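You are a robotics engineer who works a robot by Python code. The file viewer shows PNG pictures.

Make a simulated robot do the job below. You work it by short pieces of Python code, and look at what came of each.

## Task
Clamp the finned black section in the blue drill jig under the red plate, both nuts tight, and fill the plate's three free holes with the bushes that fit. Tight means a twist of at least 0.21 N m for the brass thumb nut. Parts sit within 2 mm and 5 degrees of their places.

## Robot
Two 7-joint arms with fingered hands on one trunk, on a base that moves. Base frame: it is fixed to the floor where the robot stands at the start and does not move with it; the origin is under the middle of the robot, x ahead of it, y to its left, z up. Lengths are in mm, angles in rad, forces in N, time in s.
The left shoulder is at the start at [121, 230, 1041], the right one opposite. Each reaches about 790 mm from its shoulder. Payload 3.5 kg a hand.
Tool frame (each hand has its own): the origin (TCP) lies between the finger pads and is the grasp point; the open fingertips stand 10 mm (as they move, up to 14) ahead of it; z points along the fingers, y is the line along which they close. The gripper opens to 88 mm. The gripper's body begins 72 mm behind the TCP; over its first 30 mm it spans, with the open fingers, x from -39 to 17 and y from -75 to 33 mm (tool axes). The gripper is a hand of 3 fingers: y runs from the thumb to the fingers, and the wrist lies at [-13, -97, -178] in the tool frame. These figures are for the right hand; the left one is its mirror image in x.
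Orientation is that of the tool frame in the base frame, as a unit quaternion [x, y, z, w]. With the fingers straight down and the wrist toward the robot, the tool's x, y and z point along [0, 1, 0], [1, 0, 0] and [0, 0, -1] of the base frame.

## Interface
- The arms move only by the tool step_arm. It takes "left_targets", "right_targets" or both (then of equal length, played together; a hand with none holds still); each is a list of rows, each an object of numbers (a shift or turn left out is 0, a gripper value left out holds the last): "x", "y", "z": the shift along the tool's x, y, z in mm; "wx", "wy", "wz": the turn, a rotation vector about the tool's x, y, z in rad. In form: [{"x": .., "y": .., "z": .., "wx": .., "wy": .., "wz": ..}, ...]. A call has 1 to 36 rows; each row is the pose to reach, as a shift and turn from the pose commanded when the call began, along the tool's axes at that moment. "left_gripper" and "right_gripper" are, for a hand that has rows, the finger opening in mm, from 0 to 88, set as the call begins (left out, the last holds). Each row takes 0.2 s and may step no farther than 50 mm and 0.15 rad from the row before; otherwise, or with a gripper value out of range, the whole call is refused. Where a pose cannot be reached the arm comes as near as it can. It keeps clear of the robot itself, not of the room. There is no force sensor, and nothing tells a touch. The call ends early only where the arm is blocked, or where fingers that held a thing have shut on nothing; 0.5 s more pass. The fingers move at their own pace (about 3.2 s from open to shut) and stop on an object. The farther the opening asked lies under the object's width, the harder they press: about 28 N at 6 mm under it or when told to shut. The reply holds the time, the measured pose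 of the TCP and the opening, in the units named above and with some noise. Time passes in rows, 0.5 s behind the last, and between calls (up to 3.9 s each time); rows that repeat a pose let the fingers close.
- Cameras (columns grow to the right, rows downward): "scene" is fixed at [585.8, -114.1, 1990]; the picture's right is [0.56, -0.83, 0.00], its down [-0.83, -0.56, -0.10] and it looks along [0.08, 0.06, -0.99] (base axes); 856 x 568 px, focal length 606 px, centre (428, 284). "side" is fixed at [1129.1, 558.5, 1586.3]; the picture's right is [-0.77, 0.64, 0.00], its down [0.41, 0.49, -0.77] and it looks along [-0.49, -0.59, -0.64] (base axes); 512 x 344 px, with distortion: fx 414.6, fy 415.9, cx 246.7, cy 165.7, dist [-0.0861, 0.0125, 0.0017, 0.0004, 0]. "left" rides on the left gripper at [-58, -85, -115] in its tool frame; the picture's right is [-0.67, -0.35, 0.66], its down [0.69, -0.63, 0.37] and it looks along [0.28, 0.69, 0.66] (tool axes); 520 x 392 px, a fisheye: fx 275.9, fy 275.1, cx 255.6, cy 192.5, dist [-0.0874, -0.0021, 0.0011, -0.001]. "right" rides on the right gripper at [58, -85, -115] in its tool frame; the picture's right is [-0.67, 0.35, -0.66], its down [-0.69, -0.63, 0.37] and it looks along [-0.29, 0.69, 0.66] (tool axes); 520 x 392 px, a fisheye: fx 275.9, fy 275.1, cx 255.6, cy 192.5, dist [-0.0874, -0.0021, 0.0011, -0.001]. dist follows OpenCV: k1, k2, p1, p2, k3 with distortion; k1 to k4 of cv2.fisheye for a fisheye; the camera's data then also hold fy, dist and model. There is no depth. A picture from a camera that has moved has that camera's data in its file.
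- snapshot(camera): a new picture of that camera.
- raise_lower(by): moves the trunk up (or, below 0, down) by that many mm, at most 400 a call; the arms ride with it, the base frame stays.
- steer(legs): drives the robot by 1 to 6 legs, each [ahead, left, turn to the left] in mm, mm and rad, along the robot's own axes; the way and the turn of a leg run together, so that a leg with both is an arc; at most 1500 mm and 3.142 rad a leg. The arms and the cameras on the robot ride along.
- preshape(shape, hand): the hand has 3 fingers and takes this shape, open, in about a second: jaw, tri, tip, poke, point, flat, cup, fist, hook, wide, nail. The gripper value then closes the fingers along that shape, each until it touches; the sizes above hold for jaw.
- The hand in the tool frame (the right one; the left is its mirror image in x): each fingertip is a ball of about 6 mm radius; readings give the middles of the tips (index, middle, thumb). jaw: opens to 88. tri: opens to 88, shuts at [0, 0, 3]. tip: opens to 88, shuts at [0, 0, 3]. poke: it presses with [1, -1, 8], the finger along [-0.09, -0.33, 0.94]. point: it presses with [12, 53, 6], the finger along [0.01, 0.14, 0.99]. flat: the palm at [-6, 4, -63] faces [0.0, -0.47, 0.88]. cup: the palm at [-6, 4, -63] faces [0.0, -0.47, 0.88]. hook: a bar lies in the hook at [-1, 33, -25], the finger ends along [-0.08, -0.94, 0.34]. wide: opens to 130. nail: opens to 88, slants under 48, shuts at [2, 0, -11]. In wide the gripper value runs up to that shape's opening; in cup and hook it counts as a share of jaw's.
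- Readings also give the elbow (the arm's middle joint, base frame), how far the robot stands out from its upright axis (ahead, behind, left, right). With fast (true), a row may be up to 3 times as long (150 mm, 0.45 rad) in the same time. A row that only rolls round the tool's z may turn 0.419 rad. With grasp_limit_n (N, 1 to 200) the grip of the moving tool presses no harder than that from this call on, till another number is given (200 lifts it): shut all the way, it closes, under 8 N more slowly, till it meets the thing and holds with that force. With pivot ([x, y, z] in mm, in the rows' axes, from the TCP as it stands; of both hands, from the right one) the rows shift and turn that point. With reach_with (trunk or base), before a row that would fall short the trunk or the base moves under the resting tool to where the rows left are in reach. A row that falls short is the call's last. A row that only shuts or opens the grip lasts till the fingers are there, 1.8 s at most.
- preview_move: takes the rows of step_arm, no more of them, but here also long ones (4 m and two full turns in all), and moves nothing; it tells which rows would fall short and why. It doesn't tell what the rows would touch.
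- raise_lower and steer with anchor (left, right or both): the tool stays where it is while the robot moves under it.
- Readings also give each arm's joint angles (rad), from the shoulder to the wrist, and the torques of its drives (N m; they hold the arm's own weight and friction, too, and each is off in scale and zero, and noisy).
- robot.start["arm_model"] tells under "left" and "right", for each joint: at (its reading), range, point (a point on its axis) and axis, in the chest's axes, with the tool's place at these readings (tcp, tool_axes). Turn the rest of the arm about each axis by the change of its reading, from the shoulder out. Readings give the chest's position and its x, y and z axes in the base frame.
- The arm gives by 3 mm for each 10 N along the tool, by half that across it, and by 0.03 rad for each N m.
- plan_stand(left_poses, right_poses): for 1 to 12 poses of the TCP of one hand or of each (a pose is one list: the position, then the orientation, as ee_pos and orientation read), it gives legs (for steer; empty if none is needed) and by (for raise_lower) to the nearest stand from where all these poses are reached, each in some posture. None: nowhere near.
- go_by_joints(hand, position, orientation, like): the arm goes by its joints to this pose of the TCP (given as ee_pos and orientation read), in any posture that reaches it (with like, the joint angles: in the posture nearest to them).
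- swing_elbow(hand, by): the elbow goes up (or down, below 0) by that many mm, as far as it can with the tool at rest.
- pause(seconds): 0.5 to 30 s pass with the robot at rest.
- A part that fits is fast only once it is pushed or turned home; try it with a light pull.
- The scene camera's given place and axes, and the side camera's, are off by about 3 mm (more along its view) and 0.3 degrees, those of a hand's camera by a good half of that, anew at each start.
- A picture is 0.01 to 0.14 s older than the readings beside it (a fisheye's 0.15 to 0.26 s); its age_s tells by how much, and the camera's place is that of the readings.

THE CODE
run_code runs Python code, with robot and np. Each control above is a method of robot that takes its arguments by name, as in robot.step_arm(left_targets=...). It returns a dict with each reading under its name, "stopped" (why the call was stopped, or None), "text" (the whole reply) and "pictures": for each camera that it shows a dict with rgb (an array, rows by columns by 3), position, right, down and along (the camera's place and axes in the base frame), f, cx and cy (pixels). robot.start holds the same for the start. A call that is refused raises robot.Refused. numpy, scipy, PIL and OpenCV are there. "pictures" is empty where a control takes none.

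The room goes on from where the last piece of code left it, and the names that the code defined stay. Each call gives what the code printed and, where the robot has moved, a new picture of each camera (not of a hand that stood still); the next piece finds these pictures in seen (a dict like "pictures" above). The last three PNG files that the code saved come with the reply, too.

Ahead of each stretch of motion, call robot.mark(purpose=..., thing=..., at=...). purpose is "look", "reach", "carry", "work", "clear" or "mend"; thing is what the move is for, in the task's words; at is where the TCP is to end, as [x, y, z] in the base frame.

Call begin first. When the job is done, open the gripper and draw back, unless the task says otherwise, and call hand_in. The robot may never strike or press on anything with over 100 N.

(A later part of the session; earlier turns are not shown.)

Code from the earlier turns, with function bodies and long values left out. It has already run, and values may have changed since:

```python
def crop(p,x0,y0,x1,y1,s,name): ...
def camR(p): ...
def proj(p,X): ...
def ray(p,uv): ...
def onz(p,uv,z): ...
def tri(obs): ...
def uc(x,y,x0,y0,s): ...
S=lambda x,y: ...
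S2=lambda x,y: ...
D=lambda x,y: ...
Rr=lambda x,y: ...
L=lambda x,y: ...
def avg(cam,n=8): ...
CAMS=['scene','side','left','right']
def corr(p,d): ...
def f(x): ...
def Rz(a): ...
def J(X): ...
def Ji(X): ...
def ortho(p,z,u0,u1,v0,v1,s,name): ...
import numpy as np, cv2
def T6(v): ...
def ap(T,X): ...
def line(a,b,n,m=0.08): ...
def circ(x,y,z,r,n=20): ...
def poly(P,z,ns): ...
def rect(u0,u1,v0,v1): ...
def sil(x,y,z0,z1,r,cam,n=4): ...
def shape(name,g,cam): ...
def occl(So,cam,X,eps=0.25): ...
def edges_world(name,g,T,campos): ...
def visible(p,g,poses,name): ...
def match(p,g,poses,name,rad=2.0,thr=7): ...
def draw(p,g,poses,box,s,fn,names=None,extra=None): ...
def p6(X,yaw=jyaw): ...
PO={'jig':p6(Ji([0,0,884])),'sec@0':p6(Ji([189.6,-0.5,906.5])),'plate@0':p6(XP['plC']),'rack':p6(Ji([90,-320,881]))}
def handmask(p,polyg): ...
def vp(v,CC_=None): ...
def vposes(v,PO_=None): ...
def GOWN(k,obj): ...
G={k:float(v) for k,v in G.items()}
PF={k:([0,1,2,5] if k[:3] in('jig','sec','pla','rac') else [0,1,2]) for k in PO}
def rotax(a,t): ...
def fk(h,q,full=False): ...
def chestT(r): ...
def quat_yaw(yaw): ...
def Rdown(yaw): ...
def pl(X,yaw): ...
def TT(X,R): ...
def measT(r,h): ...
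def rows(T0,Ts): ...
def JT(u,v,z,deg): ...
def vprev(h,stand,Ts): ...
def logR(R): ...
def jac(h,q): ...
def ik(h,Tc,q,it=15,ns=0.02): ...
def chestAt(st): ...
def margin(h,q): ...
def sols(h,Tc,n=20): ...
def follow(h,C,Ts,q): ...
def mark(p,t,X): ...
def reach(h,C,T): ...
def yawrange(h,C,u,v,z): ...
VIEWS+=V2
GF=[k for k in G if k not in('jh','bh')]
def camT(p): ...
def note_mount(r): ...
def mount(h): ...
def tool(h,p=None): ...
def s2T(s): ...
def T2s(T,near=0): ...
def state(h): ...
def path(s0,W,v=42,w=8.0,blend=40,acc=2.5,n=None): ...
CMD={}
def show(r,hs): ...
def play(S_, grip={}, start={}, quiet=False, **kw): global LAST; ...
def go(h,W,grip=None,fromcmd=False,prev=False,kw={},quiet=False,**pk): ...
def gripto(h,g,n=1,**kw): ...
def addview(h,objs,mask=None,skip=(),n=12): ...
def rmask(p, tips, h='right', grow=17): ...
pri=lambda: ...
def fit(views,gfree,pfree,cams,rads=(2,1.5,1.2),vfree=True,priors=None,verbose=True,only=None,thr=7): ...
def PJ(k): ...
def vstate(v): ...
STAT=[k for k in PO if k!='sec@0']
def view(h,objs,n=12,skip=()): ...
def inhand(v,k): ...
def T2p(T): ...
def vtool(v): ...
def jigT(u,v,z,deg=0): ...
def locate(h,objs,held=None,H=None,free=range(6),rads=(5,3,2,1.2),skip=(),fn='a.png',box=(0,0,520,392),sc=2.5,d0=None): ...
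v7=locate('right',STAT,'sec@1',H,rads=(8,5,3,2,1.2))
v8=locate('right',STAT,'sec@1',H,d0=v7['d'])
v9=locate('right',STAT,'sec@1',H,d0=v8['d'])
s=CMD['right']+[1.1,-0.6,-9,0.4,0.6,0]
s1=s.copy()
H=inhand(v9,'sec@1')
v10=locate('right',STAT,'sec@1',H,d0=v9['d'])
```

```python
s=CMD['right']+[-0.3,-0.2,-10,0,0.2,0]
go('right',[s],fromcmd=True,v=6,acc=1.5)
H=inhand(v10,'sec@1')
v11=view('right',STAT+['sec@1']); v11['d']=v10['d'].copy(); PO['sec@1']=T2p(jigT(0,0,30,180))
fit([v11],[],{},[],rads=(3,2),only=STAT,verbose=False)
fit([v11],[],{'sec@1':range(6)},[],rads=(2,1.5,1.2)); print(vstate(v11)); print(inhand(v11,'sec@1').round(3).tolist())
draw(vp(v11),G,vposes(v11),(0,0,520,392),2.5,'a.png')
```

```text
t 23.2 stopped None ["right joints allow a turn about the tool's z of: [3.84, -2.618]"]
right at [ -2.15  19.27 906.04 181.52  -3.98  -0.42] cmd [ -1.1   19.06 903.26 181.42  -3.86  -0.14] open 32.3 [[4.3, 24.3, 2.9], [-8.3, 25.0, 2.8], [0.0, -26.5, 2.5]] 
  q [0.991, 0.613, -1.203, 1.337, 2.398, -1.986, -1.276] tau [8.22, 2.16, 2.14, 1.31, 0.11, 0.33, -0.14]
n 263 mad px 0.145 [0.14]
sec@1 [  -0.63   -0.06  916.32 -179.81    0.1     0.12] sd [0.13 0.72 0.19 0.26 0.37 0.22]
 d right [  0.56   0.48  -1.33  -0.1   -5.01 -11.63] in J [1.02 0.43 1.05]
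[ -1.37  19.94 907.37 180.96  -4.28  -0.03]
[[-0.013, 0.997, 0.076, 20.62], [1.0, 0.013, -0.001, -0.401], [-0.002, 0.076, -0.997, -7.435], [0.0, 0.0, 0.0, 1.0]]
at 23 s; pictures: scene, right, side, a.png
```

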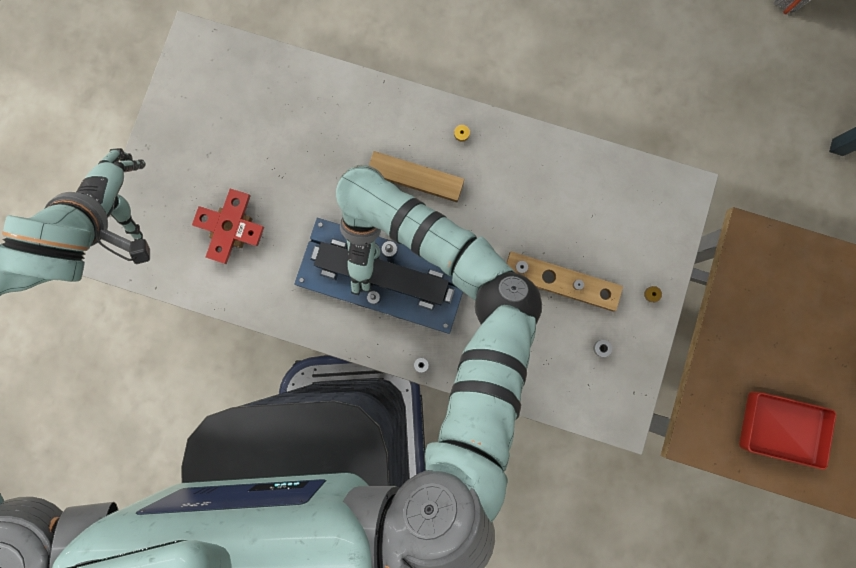

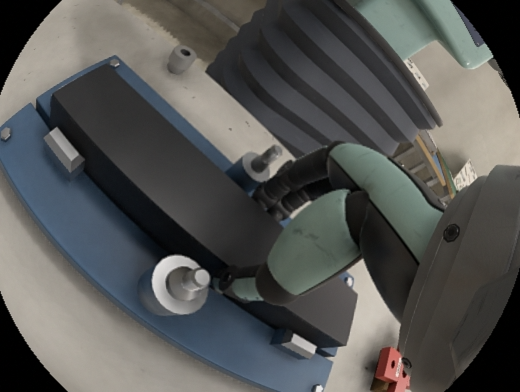

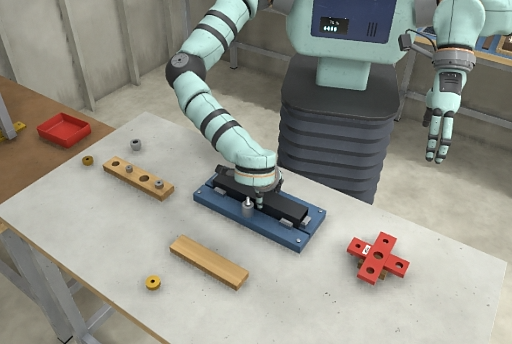

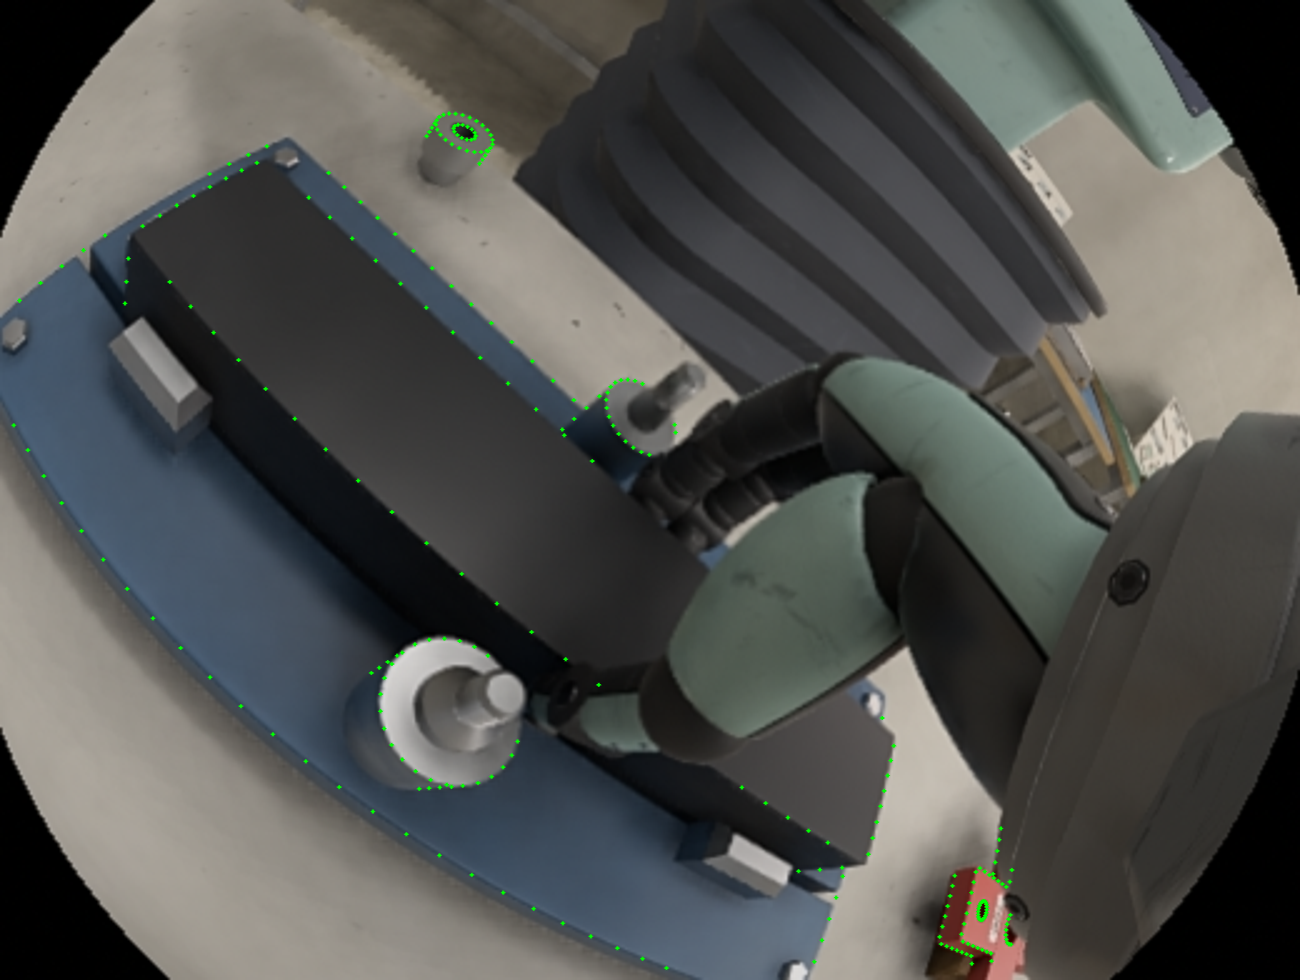

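```python
PO['sec@2']=T2p(jigT(0,0,30.3,180)); PF['sec@2']=[0,1,2,5]
mark('clear','finned black section',Ji([290,-62,990]))
gripto('right',50)
W=[(-1,25,985,181,-3,0),(290,-62,990,15)]
go('right',W,fromcmd=True,prev=True,w=8.2,blend=35)
crop(v11['p'],130,130,310,330,6,'a.png'); crop(v8['p'],120,140,300,340,6,'b.png')
```

```text
t 24.7 stopped None ["right joints allow a turn about the tool's z of: [3.84, -2.618]"]
right at [ -1.92  20.5  900.73 181.23  -4.14   0.02] cmd [ -1.1   19.06 903.26 181.42  -3.86  -0.14] open 51.6 [[3.8, 32.2, 3.7], [-9.8, 31.5, 3.1], [0.2, -31.8, 3.1]] 
  q [0.986, 0.607, -1.204, 1.325, 2.398, -1.984, -1.285] tau [11.67, 4.11, 4.44, 1.36, 0.42, -0.03, 0.07]
24 every row is in reach
right fingertips at the last pose, as now bent (base frame): [[968.0, 72.0, 984.0], [974.0, 60.0, 985.0], [915.0, 35.0, 985.0]]
at 25 s; pictures: scene, right, side, a.png, b.png
```

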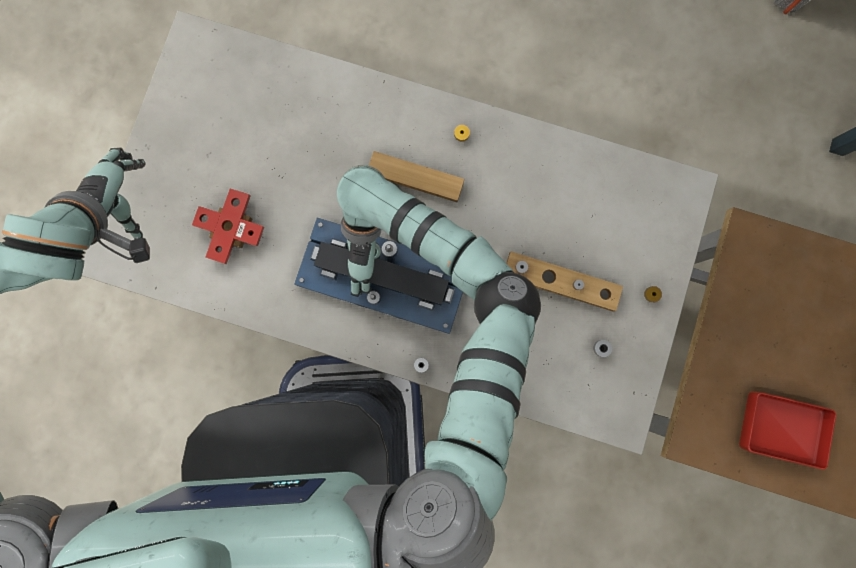

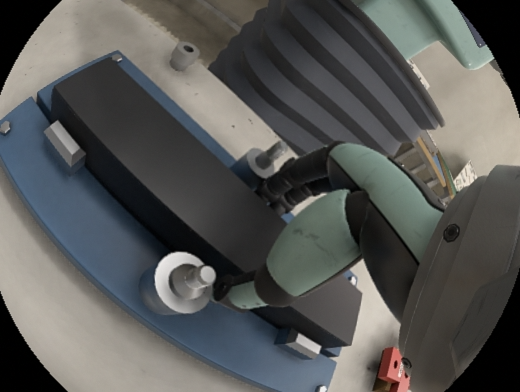

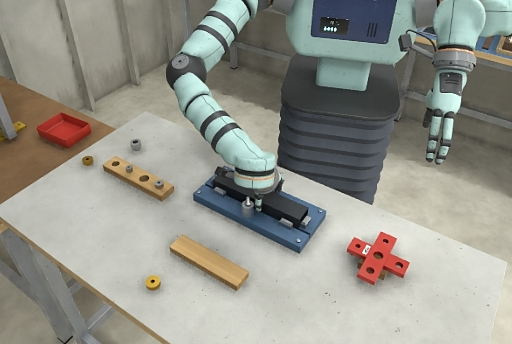

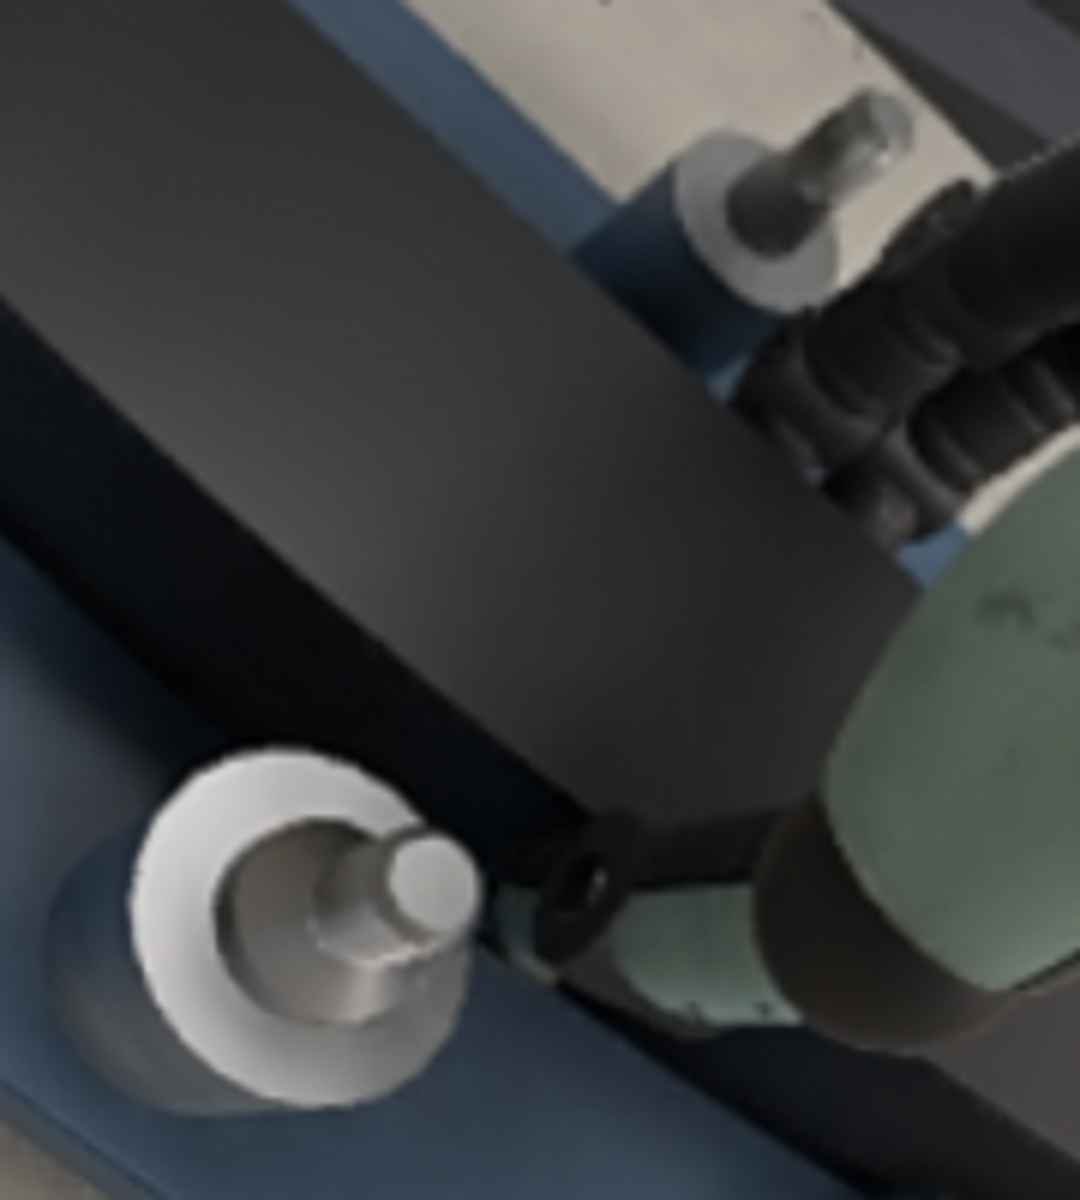

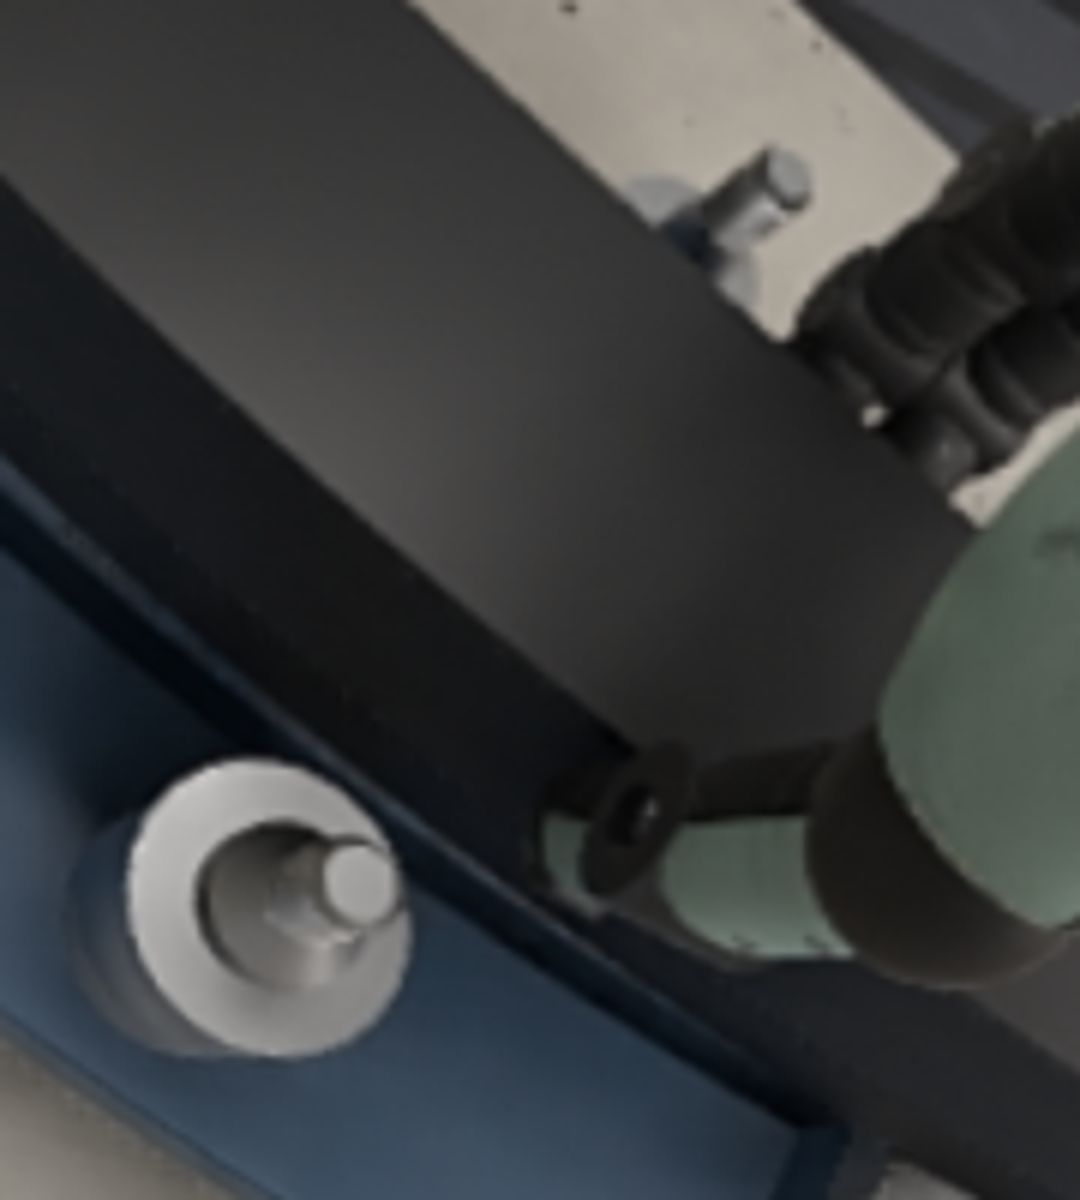

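```python
for nm,a,b in [('F',(432,880),(360,881)),('N',(886,122),(789,178))]:
    o=[(vp(v11),uc(*a,130,130,6)),(vp(v8),uc(*b,120,140,6))]
    c=jigT(46 if nm=='F' else -46,0,0)[:3,3]
    for p,uv in o:
        zz=np.arange(40,70,.1); e=np.linalg.norm(proj(p,c+zz[:,None]*[0,0,1])-uv,axis=1); print(nm,zz[e.argmin()],e.min())
W=[(-1,25,985,181,-3,0),(112,-478,965,35)]
go('right',W,fromcmd=True,prev=True,w=8.2,blend=35)
mark('clear','finned black section',Ji(W[-1][:3]))
go('right',W,fromcmd=True,w=8.2,blend=35)
STAT=[k for k in STAT]+['sec@2']
v12=locate('right',STAT)
```

```text
F 51.700000000000166 0.6502837551839193
F 51.700000000000166 0.2880470316100861
N 50.70000000000015 0.16526548182142248
N 50.900000000000155 0.4482900258036835
21 every row is in reach
right fingertips at the last pose, as now bent (base frame): [[904.0, -370.0, 960.0], [914.0, -379.0, 961.0], [867.0, -422.0, 961.0]]
t 29.4 stopped None ["right joints allow a turn about the tool's z of: [0.524, -1.047]"]
right at [ 110.96 -477.36  963.3    34.97    0.11    0.25] cmd [ 112. -478.  965.   35.    0.    0.] open 50.7 [[4.3, 31.0, 3.9], [-9.8, 31.5, 3.1], [0.2, -31.8, 3.1]] 
  q [-0.353, 1.599, -0.234, 1.276, 2.731, -0.742, -1.03] tau [2.38, 13.47, 4.77, -1.36, 0.2, 0.26, 0.05]
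n 342 mad px 0.199 [0.2]
 d right [-0.24  0.14  0.89 -1.15 -0.53  4.02] in J [ 0.47  0.1  -0.8 ]
vstate [ 111.6  -477.19  962.66   35.15   -0.02    0.16] cmd [ 112. -478.  965.   35.    0.    0.]
at 29 s; pictures: scene, right, side, a.png
```

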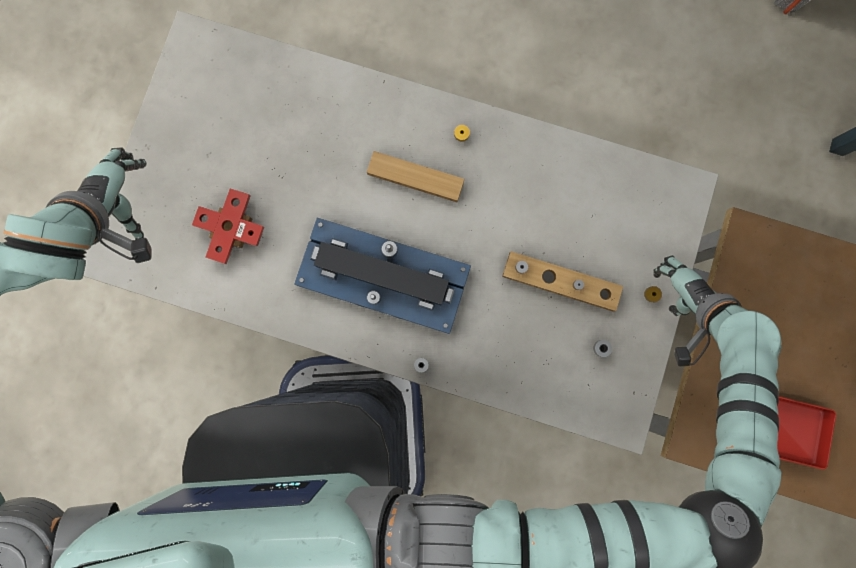

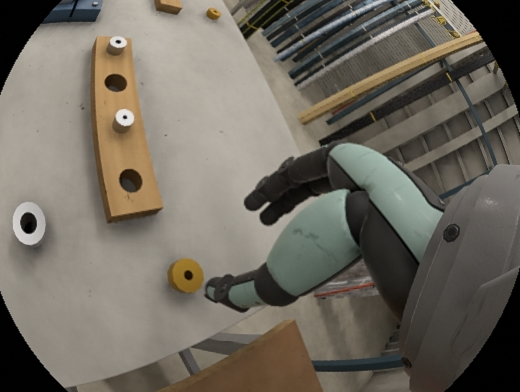

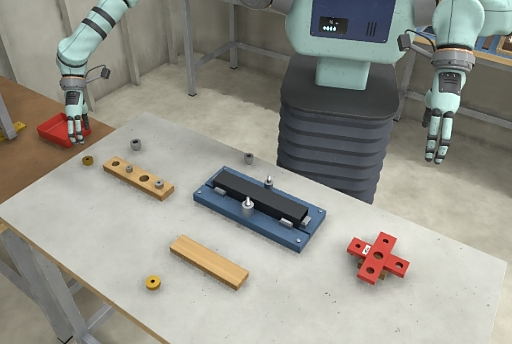

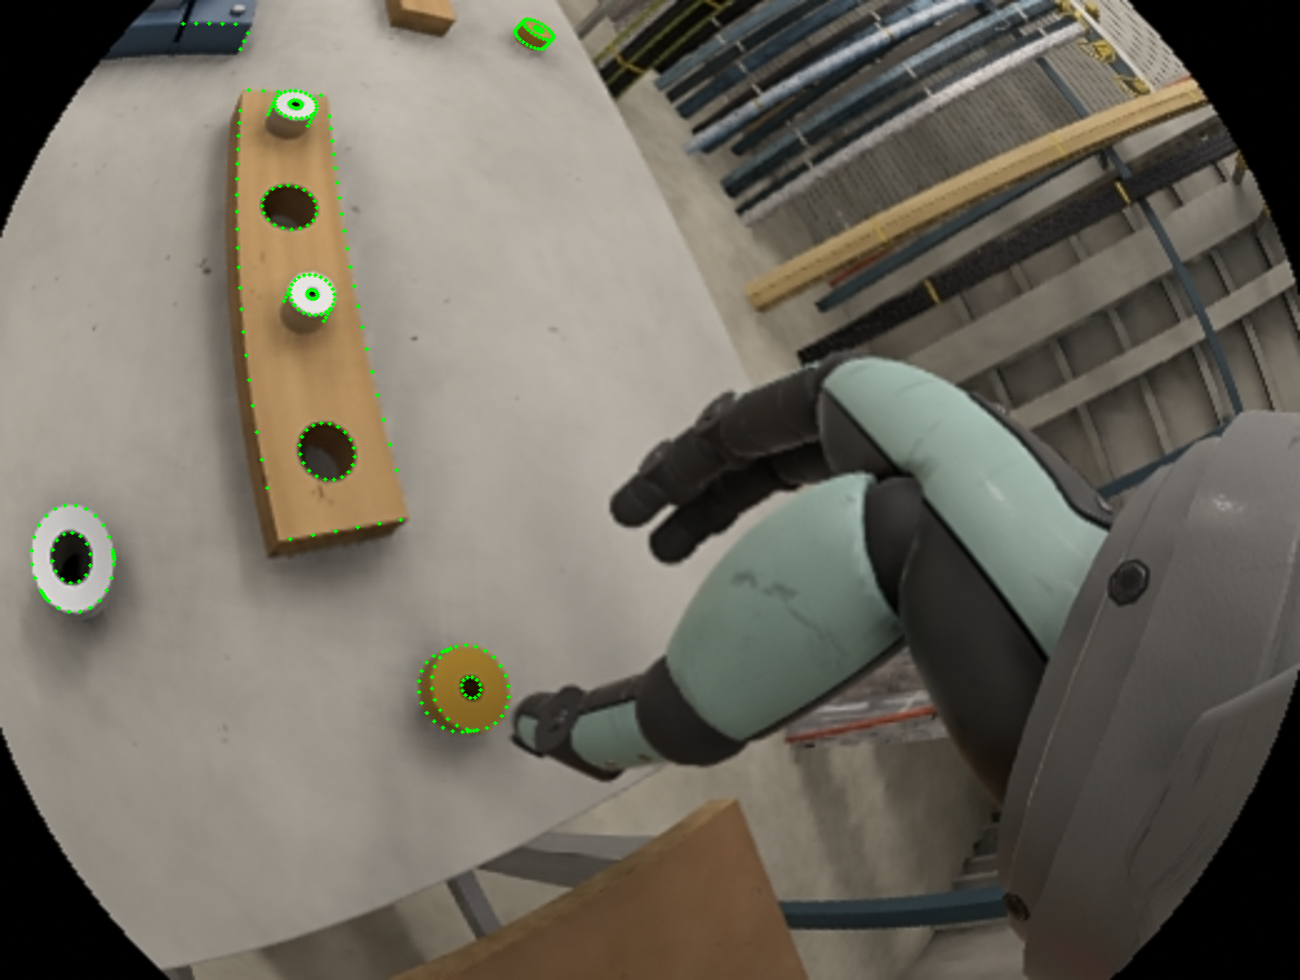

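```python
VIEWS.append(v12)
fit(VIEWS,GF,{k:v for k,v in PF.items() if k!='sec@2'},CAMS,rads=(2,1.5,1.2),priors=pri)
sv=[view(c,STAT) for c in ('scene','side')]; fit(sv,[],{'sec@2':range(6)},[],only=['sec@2'])
th=np.arange(0,360,20)*np.pi/180
def balls(v,r=6):
    T=vtool(v); p=vp(v); out=[]
    for c in ap(T,v['tips']):
        d=c-p['position']; d/=np.linalg.norm(d); a=np.cross(d,[0,0,1]); a/=np.linalg.norm(a); b=np.cross(d,a)
        out.append(c+r*(np.cos(th)[:,None]*a+np.sin(th)[:,None]*b))
    return np.vstack(out)
draw(vp(v12),G,vposes(v12),(160,160,320,320),7,'b.png',extra=balls(v12))
vl=locate('left',STAT,fn=None); CMD['left']=vstate(vl)
pj=PJ('plate@0'); yw=-46.1+pj[3]; ey=np.array([np.cos(np.radians(yw)),np.sin(np.radians(yw))]); ex=np.array([-ey[1],ey[0]])
g=pj[:2]+3.5*ey-1.2*ex; print(g,pj)
W=[(*g,pj[2]+80,yw),(*g,pj[2]+20,yw)]
go('left',W+[(*g,pj[2]-1,yw),(*g,990,yw),(2,-3,990,yw),(2,-3,926,yw)],fromcmd=True,prev=True)
```

```text
n 4871 mad px 0.102 [0.1, 0.1, 0.11, 0.1, 0.1, 0.1, 0.1, 0.1, 0.1, 0.11]
{'jw': 65.55, 'jl': 149.55, 'sd': 46.02, 'ch': 30.22, 'cF': 13.56, 'cN': 11.02, 'sw': 22.31, 'sl': 119.44, 'sh': 29.47, 'sf': 41.14, 'pa': 67.72, 'pb': 18.79, 'pc': 18.95, 'pd': 62.76, 'ph': 11.51, 'pu': 45.99, 'pv': 45.96, 'hC': 10.05, 'hF': 8.08, 'hN': 5.92, 'hL': 7.61, 'hR': 5.03, 'nr': 14.53, 'nh': 10.92, 'ni': 3.8, 'brA': 12.87, 'biA': 5.26, 'brB': 10.89, 'biB': 3.18, 'brC': 8.93, 'biC': 1.86, 'brD': 15.37, 'biD': 7.61, 'rw': 23.98, 'rl': 107.79, 'rp': 53.83, 'r1': 12.77, 'r2': 10.35}
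jig [ -1.32  -0.77 885.47  -0.05   0.     0.  ] sd [0.43 0.42 1.05 0.07]
sec@0 [188.34  -0.77 909.59  -0.09   0.     0.  ] sd [0.49 0.48 1.05 0.08]
plate@0 [ -0.93 298.89 893.91  -0.01   0.     0.  ] sd [0.57 0.57 1.05 0.08]
rack [  88.2  -320.11  881.95   -0.06    0.      0.  ] sd [0.55 0.53 1.07 0.08]
nut1@0 [303.27 -59.19 877.85  -0.02   0.     0.  ] sd [0.57 0.55 1.09]
nut2@0 [ 115.74 -486.89  877.8    -0.02    0.      0.  ] sd [0.69 0.67 1.11]
bushA@0 [-136.39 -118.26  886.14   -0.02    0.      0.  ] sd [0.47 0.46 1.07]
bushB@0 [  88.35 -239.27  894.92   -0.02    0.      0.  ] sd [0.5  0.49 1.07]
bushC@0 [  88.28 -346.93  894.67   -0.02    0.      0.  ] sd [0.56 0.55 1.07]
bushD@0 [  -8.47 -423.29  886.28   -0.02    0.      0.  ] sd [0.6  0.61 1.1 ]
sec@7 [  -2.2    -0.43  983.48 -178.51    0.53    0.4 ] sd [0.44 0.56 1.03 0.18 0.16 0.13]
sec@8 [  -0.32   -1.34  941.6  -181.84    0.86   -0.13] sd [0.44 0.59 1.04 0.2  0.16 0.14]
scene [ 0.06  0.54  0.93 -2.58  1.94 -4.07] sd [1.09 1.39 1.29 1.27 0.95 1.09]
side [-0.18 -1.75  1.99 -0.01 -4.78  2.07] sd [1.05 1.1  1.14 0.88 1.02 0.92]
left [ 0.45 -0.92  1.45  0.14 -0.79  2.25] sd [0.84 0.76 0.99 1.54 1.53 1.47]
right [-0.12  0.73 -1.68 -2.62 -0.1  -1.96] sd [0.7  0.56 0.76 1.15 1.11 1.13]
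 d left [ 0.54 -0.37  0.52 -0.94 -0.1   0.79] in J [ 0.55 -0.29 -0.57]
 d right [ 0.23  0.87  0.69 -0.43 -0.2  -3.58] in J [ 0.35 -0.88 -0.62]
 d right [-1.77 -0.66  0.61 -1.53  0.4   0.32] in J [ 0.23  1.46 -1.32]
 d right [ 0.72 -0.07  0.19 -1.21 -0.69 -0.96] in J [-0.44  0.5   0.34]
 d right [ 0.78 -0.4  -1.6  -0.74  0.88 -0.9 ] in J [ 0.57 -0.1   1.73]
 d right [-0.94  0.37  0.68 -0.51 -0.51  3.62] in J [-0.18  0.11 -1.2 ]
n 150 mad px 0.113 [0.11, 0.11]
sec@2 [  -1.2    -0.11  915.47 -179.65   -0.08    0.85] sd [0.12 0.15 0.22 0.19 0.35 0.09]
n 326 mad px 0.106 [0.11]
 d left [-1.3  -0.85 -1.   -2.16  1.27  0.29] in J [0.28 0.11 1.82]
vstate [ -28.44  315.28 1182.48   21.12   -0.1     0.1 ] cmd None
[  0.63 295.54] [ -0.93 298.89 893.91  -0.01   0.     0.  ]
22 every row is in reach
left fingertips at the last pose, as now bent (base frame): [[688.0, 2.0, 924.0], [696.0, 13.0, 923.0], [604.0, 56.0, 925.0]]
at 29 s; pictures: scene, side, b.png
```

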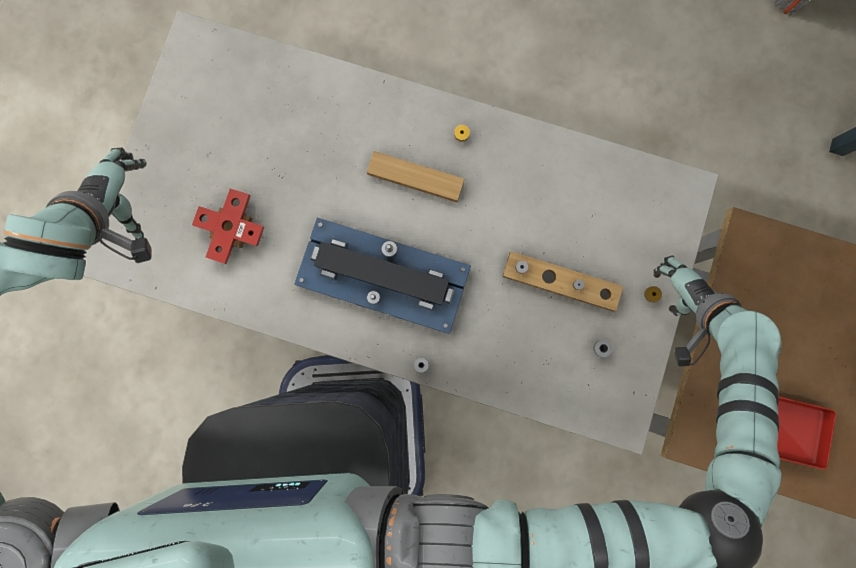

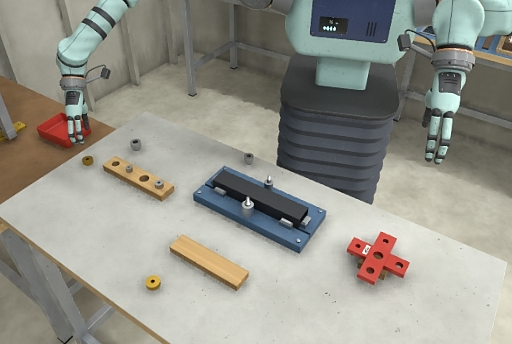

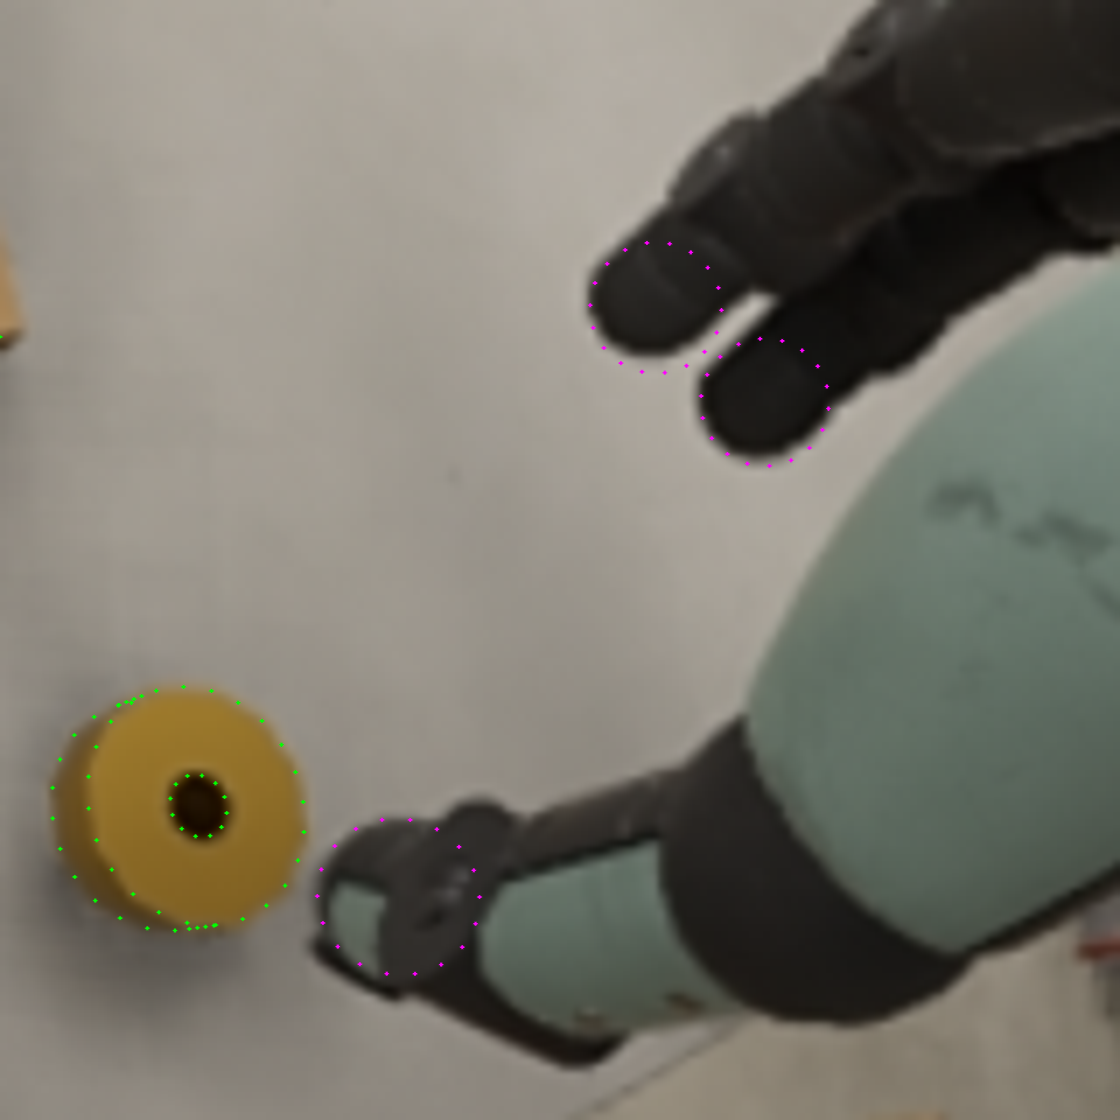

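```python
PO['sec@2']=T2p(jigT(0,0.3,30.2,180.2))
mark('reach','red plate',Ji([*g,pj[2]-1]))
go('left',W,fromcmd=True,grip=82,blend=50,v=45)
v13=locate('left',STAT)
draw(vp(v13),G,vposes(v13),(170,120,400,350),5,'a.png',extra=balls(v13))
print(inhand(v13,'plate@0').round(3).tolist())
```

```text
t 32.9 stopped None ["left joints allow a turn about the tool's z of: [3.84, -0.175]"]
left at [ -2.2  295.68 914.27 -46.09   0.09   0.06] cmd [  0.63 295.54 913.91 -46.11   0.     0.  ] open 80.9 [[-5.6, 47.5, 3.3], [8.6, 46.8, 2.8], [0.1, -47.5, 2.3]] 
  q [1.014, 0.855, -1.332, 1.534, 1.726, -0.717, -0.248] tau [13.33, 5.13, 5.88, 1.59, 0.27, 0.51, 0.04]
n 269 mad px 0.299 [0.3]
 d left [-1.06 -0.93  1.31 -3.41  1.77  1.32] in J [ 1.61 -1.04  0.16]
vstate [ -0.38 294.16 914.7  -46.13  -0.11  -0.05] cmd [  0.63 295.54 913.91 -46.11   0.     0.  ]
[[0.721, 0.693, -0.001, 2.895], [0.693, -0.721, 0.002, -3.833], [0.001, -0.002, -1.0, 20.781], [0.0, 0.0, 0.0, 1.0]]
at 33 s; pictures: scene, left, side, a.png
```

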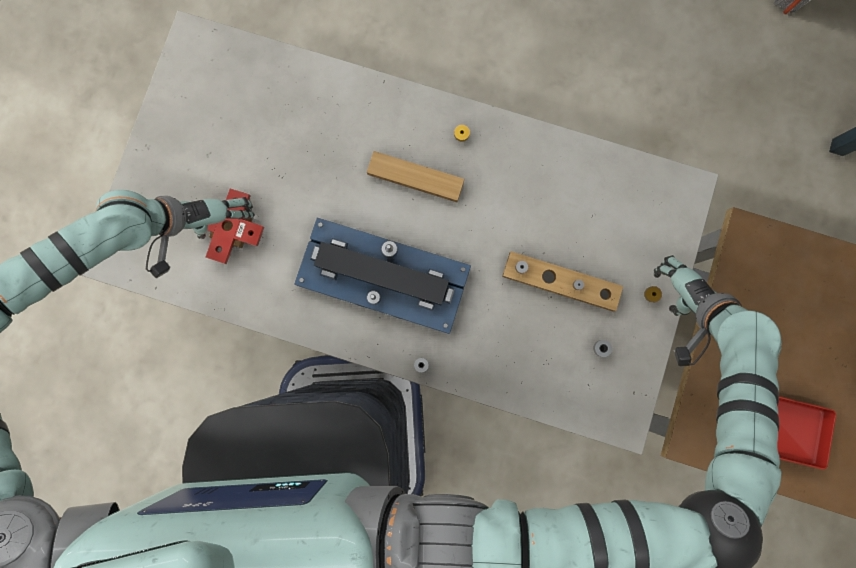

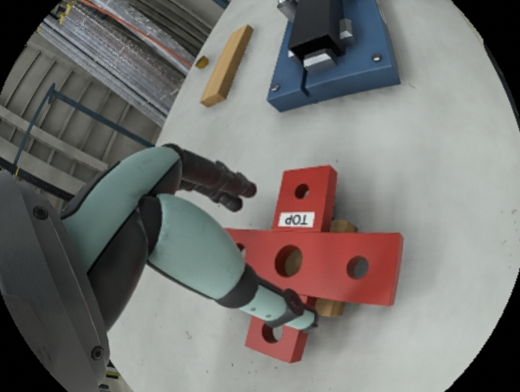

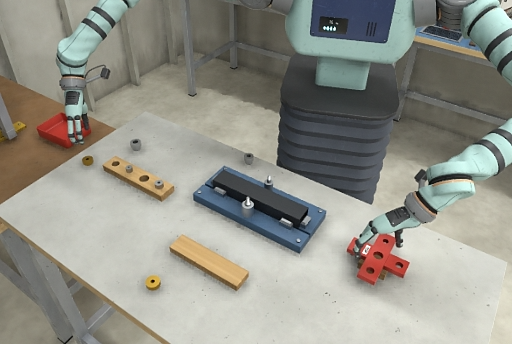

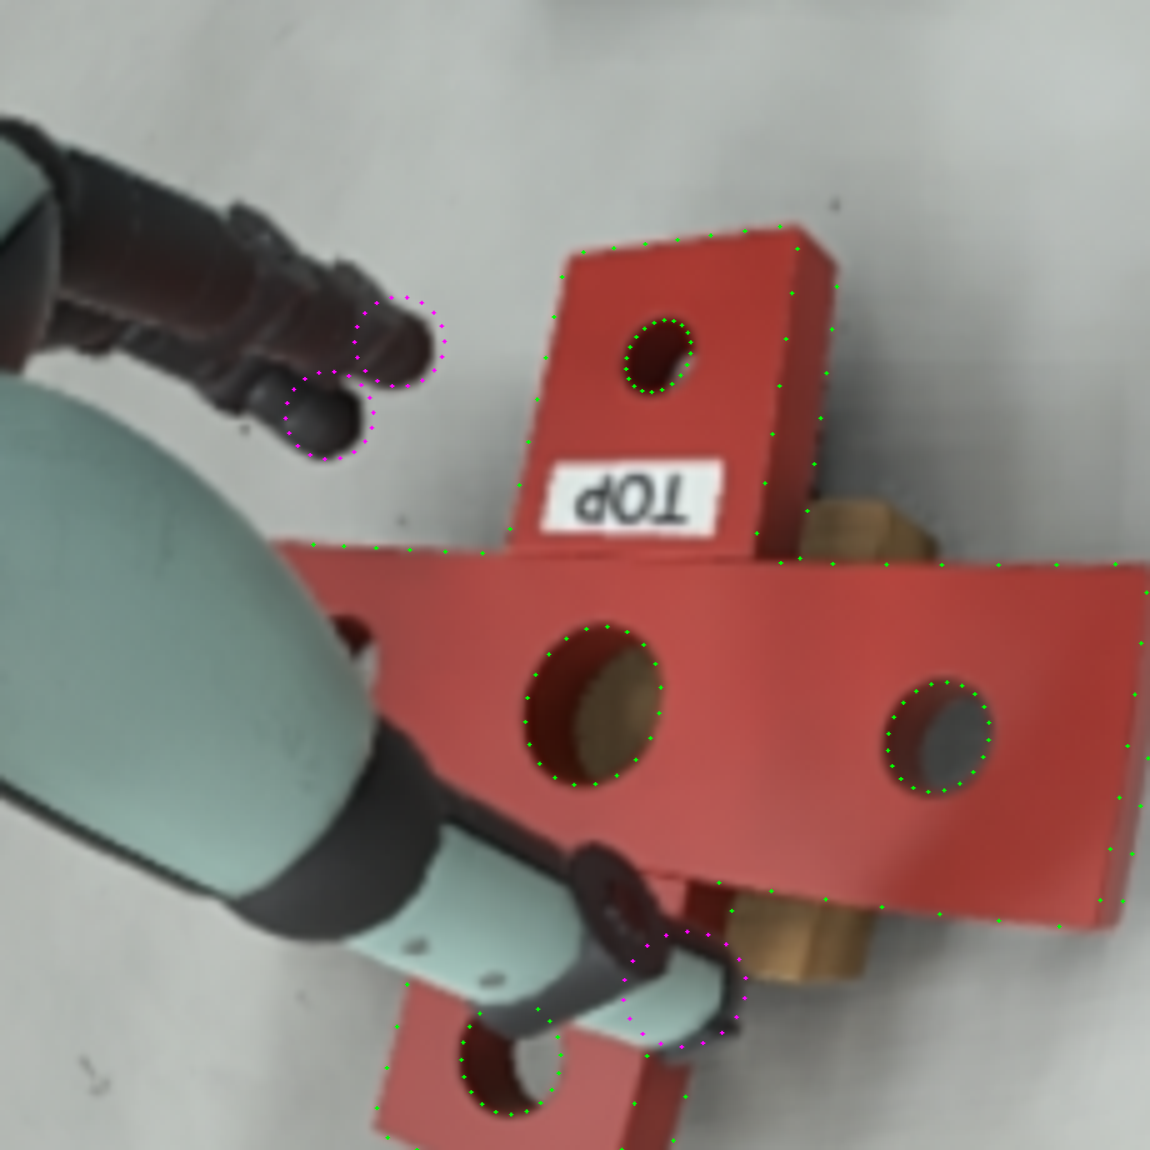

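```python
VIEWS.append(v13); PF.pop('sec@2',None)
v13['skip']=('sec@2',)
fit(VIEWS,GF,PF,CAMS,rads=(2,1.5,1.2),priors=pri)
CMD['left']=vstate(v13)
pj=PJ('plate@0'); g=pj[:2]+3.5*ey-1.4*ex; print(CMD['left'],g,pj)
go('left',[(*g,pj[2]+12,yw),(*g,pj[2]-1.2,yw)],fromcmd=True,v=12,acc=2)
v14=locate('left',STAT,d0=v13['d'],fn=None); print(inhand(v14,'plate@0').round(3).tolist())
draw(vp(v14),G,vposes(v14),(170,120,420,370),5,'a.png',extra=balls(v14))
```

```text
n 5128 mad px 0.103 [0.1, 0.1, 0.11, 0.1, 0.1, 0.1, 0.1, 0.1, 0.1, 0.11, 0.21]
{'jw': 65.56, 'jl': 149.67, 'sd': 46.02, 'ch': 30.34, 'cF': 13.56, 'cN': 11.03, 'sw': 22.32, 'sl': 119.48, 'sh': 29.44, 'sf': 41.17, 'pa': 67.83, 'pb': 18.84, 'pc': 18.88, 'pd': 62.7, 'ph': 11.47, 'pu': 46.0, 'pv': 45.99, 'hC': 10.19, 'hF': 8.08, 'hN': 6.23, 'hL': 7.78, 'hR': 5.13, 'nr': 14.53, 'nh': 10.93, 'ni': 3.82, 'brA': 12.88, 'biA': 5.27, 'brB': 10.89, 'biB': 3.16, 'brC': 8.93, 'biC': 1.87, 'brD': 15.37, 'biD': 7.6, 'rw': 23.99, 'rl': 107.81, 'rp': 53.86, 'r1': 12.78, 'r2': 10.36}
jig [ -1.41  -0.57 885.17  -0.04   0.     0.  ] sd [0.42 0.41 1.01 0.07]
sec@0 [188.31  -0.54 909.29  -0.08   0.     0.  ] sd [0.47 0.46 1.01 0.08]
plate@0 [ -1.08 299.12 893.8   -0.02   0.     0.  ] sd [0.54 0.54 1.01 0.07]
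rack [  88.2  -319.99  881.57   -0.04    0.      0.  ] sd [0.54 0.52 1.03 0.08]
nut1@0 [303.28 -58.96 877.47  -0.02   0.     0.  ] sd [0.55 0.53 1.04]
nut2@0 [ 115.82 -486.84  877.37   -0.02    0.      0.  ] sd [0.68 0.65 1.07]
bushA@0 [-136.49 -118.13  885.92   -0.02    0.      0.  ] sd [0.46 0.44 1.03]
bushB@0 [  88.33 -239.13  894.55   -0.02    0.      0.  ] sd [0.49 0.48 1.03]
bushC@0 [  88.31 -346.84  894.29   -0.02    0.      0.  ] sd [0.55 0.54 1.04]
bushD@0 [  -8.47 -423.25  885.92   -0.02    0.      0.  ] sd [0.6  0.59 1.06]
sec@7 [  -2.28   -0.26  983.34 -178.49    0.54    0.4 ] sd [0.43 0.55 1.   0.18 0.16 0.12]
sec@8 [  -0.4    -1.14  941.42 -181.83    0.86   -0.12] sd [0.43 0.58 1.01 0.2  0.16 0.14]
scene [-0.02  0.46  0.87 -2.47  2.04 -3.89] sd [1.08 1.38 1.28 1.26 0.94 1.06]
side [-0.02 -1.4   1.92 -0.17 -4.75  2.6 ] sd [1.02 1.06 1.11 0.86 1.   0.88]
left [ 0.04 -1.06  1.91 -0.39 -0.84  2.78] sd [0.79 0.7  0.91 1.37 1.36 1.33]
right [-0.18  0.79 -1.56 -2.68  0.11 -1.87] sd [0.69 0.55 0.75 1.14 1.1  1.12]
 d right [ 0.2   0.74  0.71 -0.35  0.1  -3.75] in J [ 0.4  -0.75 -0.61]
 d right [-1.98 -0.68  0.54 -1.72  0.5   0.06] in J [ 0.12  1.63 -1.41]
 d right [ 0.85 -0.01  0.23 -1.21 -0.87 -0.73] in J [-0.47  0.64  0.37]
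 d right [ 0.92 -0.32 -1.53 -0.79  0.71 -0.65] in J [0.53 0.07 1.73]
 d right [-1.06  0.4   0.81 -0.59 -0.53  3.62] in J [-0.18  0.14 -1.37]
 d left [-0.77 -0.6   0.73 -2.57  0.49  1.95] in J [ 1.03 -0.61  0.23]
[ -1.13 294.67 914.61 -46.1   -0.09   0.04] [  0.34 295.63] [ -1.08 299.12 893.8   -0.02   0.     0.  ]
t 33.9 stopped None ["left joints allow a turn about the tool's z of: [1.571, 0.0]"]
left at [  0.66 299.75 892.24 -46.17  -0.01  -0.02] cmd [  0.34 295.63 892.6  -46.11   0.     0.  ] open 80.9 [[-5.6, 47.5, 3.3], [8.6, 46.8, 2.8], [0.1, -47.5, 2.3]] 
  q [0.976, 0.815, -1.323, 1.463, 1.74, -0.698, -0.326] tau [13.55, 4.58, 5.54, 1.73, 0.17, 0.56, 0.09]
n 254 mad px 0.225 [0.23]
 d left [-0.06 -2.12 -2.04 -1.79 -0.38  1.91] in J [-1.49 -1.34  2.16]
vstate [ -0.89 298.11 894.4  -46.17  -0.16   0.02] cmd [  0.34 295.63 892.6  -46.11   0.     0.  ]
[[0.721, 0.693, -0.002, 0.563], [0.693, -0.721, 0.002, -0.863], [-0.0, -0.003, -1.0, 0.594], [0.0, 0.0, 0.0, 1.0]]
at 34 s; pictures: scene, left, side, a.png
```

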